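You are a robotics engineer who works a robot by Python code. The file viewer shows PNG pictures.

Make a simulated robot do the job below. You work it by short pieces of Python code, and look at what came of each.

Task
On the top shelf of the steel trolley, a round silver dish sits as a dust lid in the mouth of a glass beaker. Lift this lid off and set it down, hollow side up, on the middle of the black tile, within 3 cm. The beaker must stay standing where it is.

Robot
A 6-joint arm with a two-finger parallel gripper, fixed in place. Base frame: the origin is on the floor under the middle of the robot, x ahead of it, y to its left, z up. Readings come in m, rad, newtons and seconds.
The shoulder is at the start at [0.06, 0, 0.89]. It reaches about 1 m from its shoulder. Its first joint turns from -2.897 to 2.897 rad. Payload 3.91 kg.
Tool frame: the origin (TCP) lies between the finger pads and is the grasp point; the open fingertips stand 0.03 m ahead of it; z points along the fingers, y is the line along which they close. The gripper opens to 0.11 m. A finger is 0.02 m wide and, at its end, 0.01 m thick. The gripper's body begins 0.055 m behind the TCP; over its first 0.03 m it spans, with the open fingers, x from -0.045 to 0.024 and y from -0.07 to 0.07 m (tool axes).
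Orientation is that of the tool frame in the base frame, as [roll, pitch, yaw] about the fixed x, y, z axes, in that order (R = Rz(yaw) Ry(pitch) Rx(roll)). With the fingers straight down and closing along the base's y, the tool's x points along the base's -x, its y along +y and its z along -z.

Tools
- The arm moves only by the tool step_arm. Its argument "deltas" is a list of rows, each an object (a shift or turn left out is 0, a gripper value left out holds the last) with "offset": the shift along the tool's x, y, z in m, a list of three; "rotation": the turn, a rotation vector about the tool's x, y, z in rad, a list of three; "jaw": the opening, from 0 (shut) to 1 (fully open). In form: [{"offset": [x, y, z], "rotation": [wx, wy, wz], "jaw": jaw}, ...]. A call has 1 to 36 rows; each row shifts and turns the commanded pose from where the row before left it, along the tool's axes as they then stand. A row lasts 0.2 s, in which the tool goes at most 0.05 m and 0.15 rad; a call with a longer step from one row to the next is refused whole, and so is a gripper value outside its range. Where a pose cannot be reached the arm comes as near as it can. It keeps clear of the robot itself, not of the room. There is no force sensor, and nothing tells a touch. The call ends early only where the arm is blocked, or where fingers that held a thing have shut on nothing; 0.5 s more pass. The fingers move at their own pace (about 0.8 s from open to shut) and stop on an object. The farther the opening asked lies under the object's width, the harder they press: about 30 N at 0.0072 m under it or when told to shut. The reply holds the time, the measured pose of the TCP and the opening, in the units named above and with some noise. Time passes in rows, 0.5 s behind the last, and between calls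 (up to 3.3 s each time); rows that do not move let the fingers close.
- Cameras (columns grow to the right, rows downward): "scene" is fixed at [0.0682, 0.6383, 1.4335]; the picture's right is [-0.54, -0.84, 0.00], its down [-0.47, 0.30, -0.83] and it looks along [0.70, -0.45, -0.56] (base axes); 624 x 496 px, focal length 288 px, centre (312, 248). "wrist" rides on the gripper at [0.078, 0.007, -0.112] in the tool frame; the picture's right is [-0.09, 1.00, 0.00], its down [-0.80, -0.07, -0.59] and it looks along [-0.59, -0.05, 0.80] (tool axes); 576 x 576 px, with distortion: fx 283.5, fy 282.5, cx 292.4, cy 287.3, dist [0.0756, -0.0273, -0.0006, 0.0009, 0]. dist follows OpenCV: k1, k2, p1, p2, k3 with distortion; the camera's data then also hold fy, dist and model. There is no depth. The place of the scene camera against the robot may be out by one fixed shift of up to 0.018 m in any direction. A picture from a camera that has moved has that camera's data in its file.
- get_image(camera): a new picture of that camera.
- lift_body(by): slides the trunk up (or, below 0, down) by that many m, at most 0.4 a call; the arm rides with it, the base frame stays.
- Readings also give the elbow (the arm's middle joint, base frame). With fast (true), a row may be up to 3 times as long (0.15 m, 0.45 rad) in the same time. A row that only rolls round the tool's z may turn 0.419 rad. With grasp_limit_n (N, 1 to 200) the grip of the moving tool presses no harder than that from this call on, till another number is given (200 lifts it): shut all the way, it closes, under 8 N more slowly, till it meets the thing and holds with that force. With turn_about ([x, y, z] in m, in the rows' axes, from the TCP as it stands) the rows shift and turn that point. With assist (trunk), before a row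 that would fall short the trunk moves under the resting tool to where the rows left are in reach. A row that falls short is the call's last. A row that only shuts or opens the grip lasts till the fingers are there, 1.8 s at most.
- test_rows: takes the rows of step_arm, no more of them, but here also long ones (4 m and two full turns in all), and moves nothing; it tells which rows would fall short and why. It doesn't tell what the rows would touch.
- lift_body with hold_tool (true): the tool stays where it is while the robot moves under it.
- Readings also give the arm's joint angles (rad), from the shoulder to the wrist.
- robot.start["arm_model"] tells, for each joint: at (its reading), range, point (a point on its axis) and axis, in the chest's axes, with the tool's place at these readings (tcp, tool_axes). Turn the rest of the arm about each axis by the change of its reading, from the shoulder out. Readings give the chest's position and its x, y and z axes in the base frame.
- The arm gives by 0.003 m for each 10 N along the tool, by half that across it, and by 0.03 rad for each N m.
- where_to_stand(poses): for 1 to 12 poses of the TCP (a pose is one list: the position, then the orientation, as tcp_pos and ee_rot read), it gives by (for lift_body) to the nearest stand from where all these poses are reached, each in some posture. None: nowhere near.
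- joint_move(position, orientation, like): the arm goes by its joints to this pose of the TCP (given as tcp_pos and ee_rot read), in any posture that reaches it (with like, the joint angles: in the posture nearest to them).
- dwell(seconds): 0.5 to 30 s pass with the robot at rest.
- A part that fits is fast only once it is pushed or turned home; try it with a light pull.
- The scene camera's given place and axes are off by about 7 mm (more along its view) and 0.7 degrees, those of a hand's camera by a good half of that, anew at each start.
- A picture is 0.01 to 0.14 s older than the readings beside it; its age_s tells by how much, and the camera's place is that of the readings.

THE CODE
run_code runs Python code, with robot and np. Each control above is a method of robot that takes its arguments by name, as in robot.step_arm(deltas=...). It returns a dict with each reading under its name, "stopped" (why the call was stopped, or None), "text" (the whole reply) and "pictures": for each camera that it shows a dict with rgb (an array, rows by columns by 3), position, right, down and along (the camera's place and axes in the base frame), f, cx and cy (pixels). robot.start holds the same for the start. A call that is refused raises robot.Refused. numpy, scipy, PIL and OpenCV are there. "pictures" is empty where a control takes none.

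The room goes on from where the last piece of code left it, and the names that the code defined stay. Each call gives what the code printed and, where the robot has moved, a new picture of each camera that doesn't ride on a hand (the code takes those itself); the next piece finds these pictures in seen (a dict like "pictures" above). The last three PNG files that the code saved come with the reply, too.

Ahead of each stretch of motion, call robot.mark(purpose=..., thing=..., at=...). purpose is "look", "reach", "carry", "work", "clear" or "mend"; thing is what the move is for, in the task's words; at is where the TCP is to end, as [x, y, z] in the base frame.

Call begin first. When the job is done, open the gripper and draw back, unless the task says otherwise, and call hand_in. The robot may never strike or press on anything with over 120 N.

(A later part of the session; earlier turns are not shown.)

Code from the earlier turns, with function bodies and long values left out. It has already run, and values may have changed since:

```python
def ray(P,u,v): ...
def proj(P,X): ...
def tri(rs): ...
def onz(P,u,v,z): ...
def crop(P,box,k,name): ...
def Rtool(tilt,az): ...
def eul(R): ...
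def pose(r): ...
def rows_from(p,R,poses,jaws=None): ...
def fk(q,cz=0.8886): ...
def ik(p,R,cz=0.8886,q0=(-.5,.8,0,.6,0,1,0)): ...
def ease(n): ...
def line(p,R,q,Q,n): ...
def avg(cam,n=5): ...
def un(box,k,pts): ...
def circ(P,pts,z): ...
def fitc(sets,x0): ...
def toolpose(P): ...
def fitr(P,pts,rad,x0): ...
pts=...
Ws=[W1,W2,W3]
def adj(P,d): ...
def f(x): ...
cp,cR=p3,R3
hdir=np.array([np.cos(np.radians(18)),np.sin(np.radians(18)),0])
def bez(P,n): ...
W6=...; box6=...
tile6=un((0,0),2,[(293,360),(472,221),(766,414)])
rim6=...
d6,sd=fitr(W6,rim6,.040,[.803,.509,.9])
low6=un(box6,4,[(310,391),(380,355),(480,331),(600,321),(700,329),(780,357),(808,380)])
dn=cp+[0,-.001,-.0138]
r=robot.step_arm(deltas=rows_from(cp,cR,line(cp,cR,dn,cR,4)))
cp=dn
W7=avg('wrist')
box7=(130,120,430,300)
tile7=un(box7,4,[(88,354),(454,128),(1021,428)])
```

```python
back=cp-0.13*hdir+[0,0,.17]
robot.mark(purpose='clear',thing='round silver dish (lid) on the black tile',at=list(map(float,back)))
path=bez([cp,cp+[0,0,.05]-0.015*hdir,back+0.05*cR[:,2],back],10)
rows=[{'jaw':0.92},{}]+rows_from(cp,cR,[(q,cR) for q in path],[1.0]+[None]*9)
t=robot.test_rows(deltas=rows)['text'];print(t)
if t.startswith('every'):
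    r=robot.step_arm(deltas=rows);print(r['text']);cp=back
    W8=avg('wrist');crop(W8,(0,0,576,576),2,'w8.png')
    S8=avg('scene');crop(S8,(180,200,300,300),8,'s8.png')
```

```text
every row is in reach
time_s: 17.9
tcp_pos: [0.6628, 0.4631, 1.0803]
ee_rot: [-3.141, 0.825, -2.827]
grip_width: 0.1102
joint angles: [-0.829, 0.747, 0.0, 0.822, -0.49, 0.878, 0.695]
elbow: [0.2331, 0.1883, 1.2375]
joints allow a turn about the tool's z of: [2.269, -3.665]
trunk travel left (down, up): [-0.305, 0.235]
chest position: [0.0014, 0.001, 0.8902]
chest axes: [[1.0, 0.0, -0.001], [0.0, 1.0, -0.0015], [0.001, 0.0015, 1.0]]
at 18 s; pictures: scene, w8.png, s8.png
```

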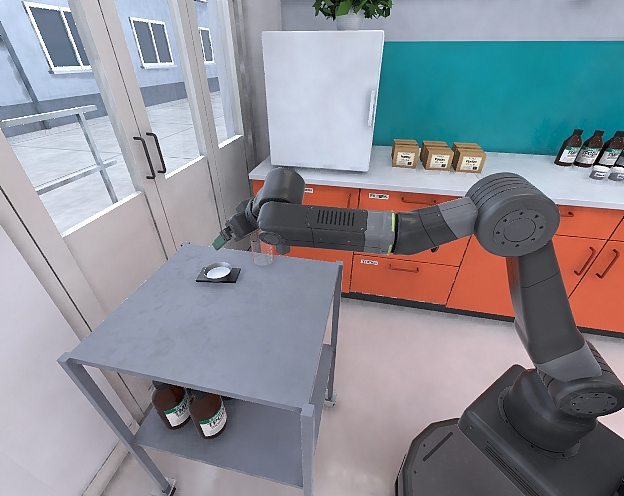

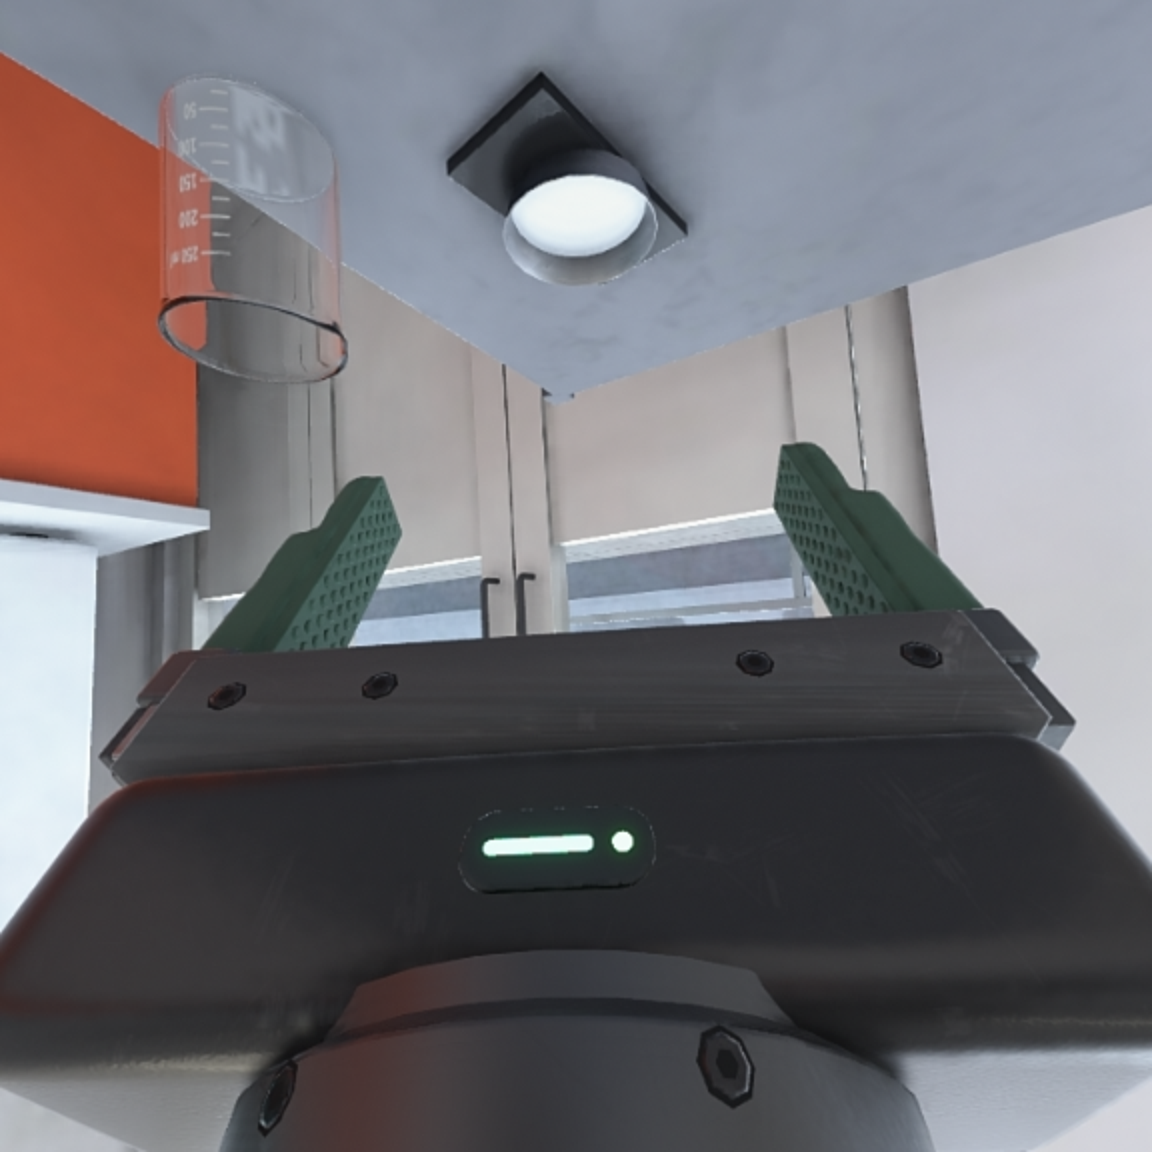

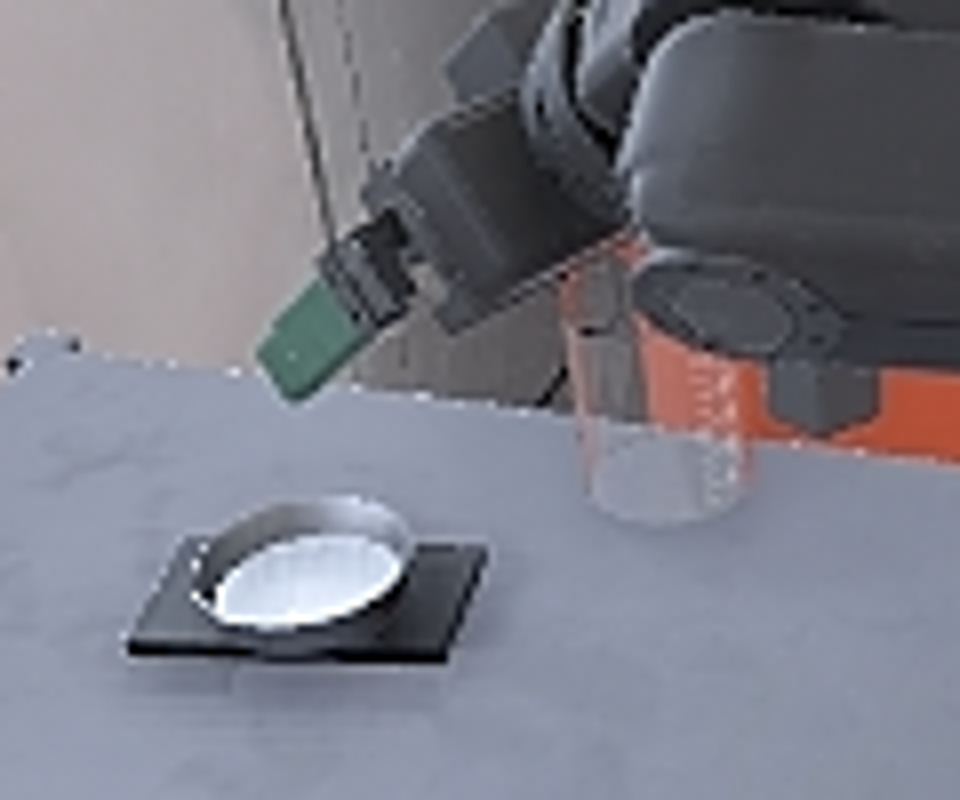

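```python
T=np.array([onz(W8,*a,.873) for a in un((0,0),2,[(447,173),(688,236)])]);print('tile',T.mean(0))
print('dish',circ(W8,un((0,0),2,[(502,232),(525,193),(580,174),(635,187),(657,223),(635,266),(580,286),(525,270)]),.889))
print('beaker',circ(W8,un((0,0),2,[(160,320),(200,296),(280,308),(338,332),(300,382),(240,373),(185,352)]),.9615))
```

```text
tile [0.8    0.5075 0.873 ]
dish (array([0.7998, 0.5075, 0.0399]), np.float64(0.0008669322020114154))
beaker (array([0.7967, 0.3599, 0.0348]), np.float64(0.0015820387939946487))
at 18 s; pictures: none, as the robot has not moved
```

Request:
hand_in()

```text
Handed in.
```

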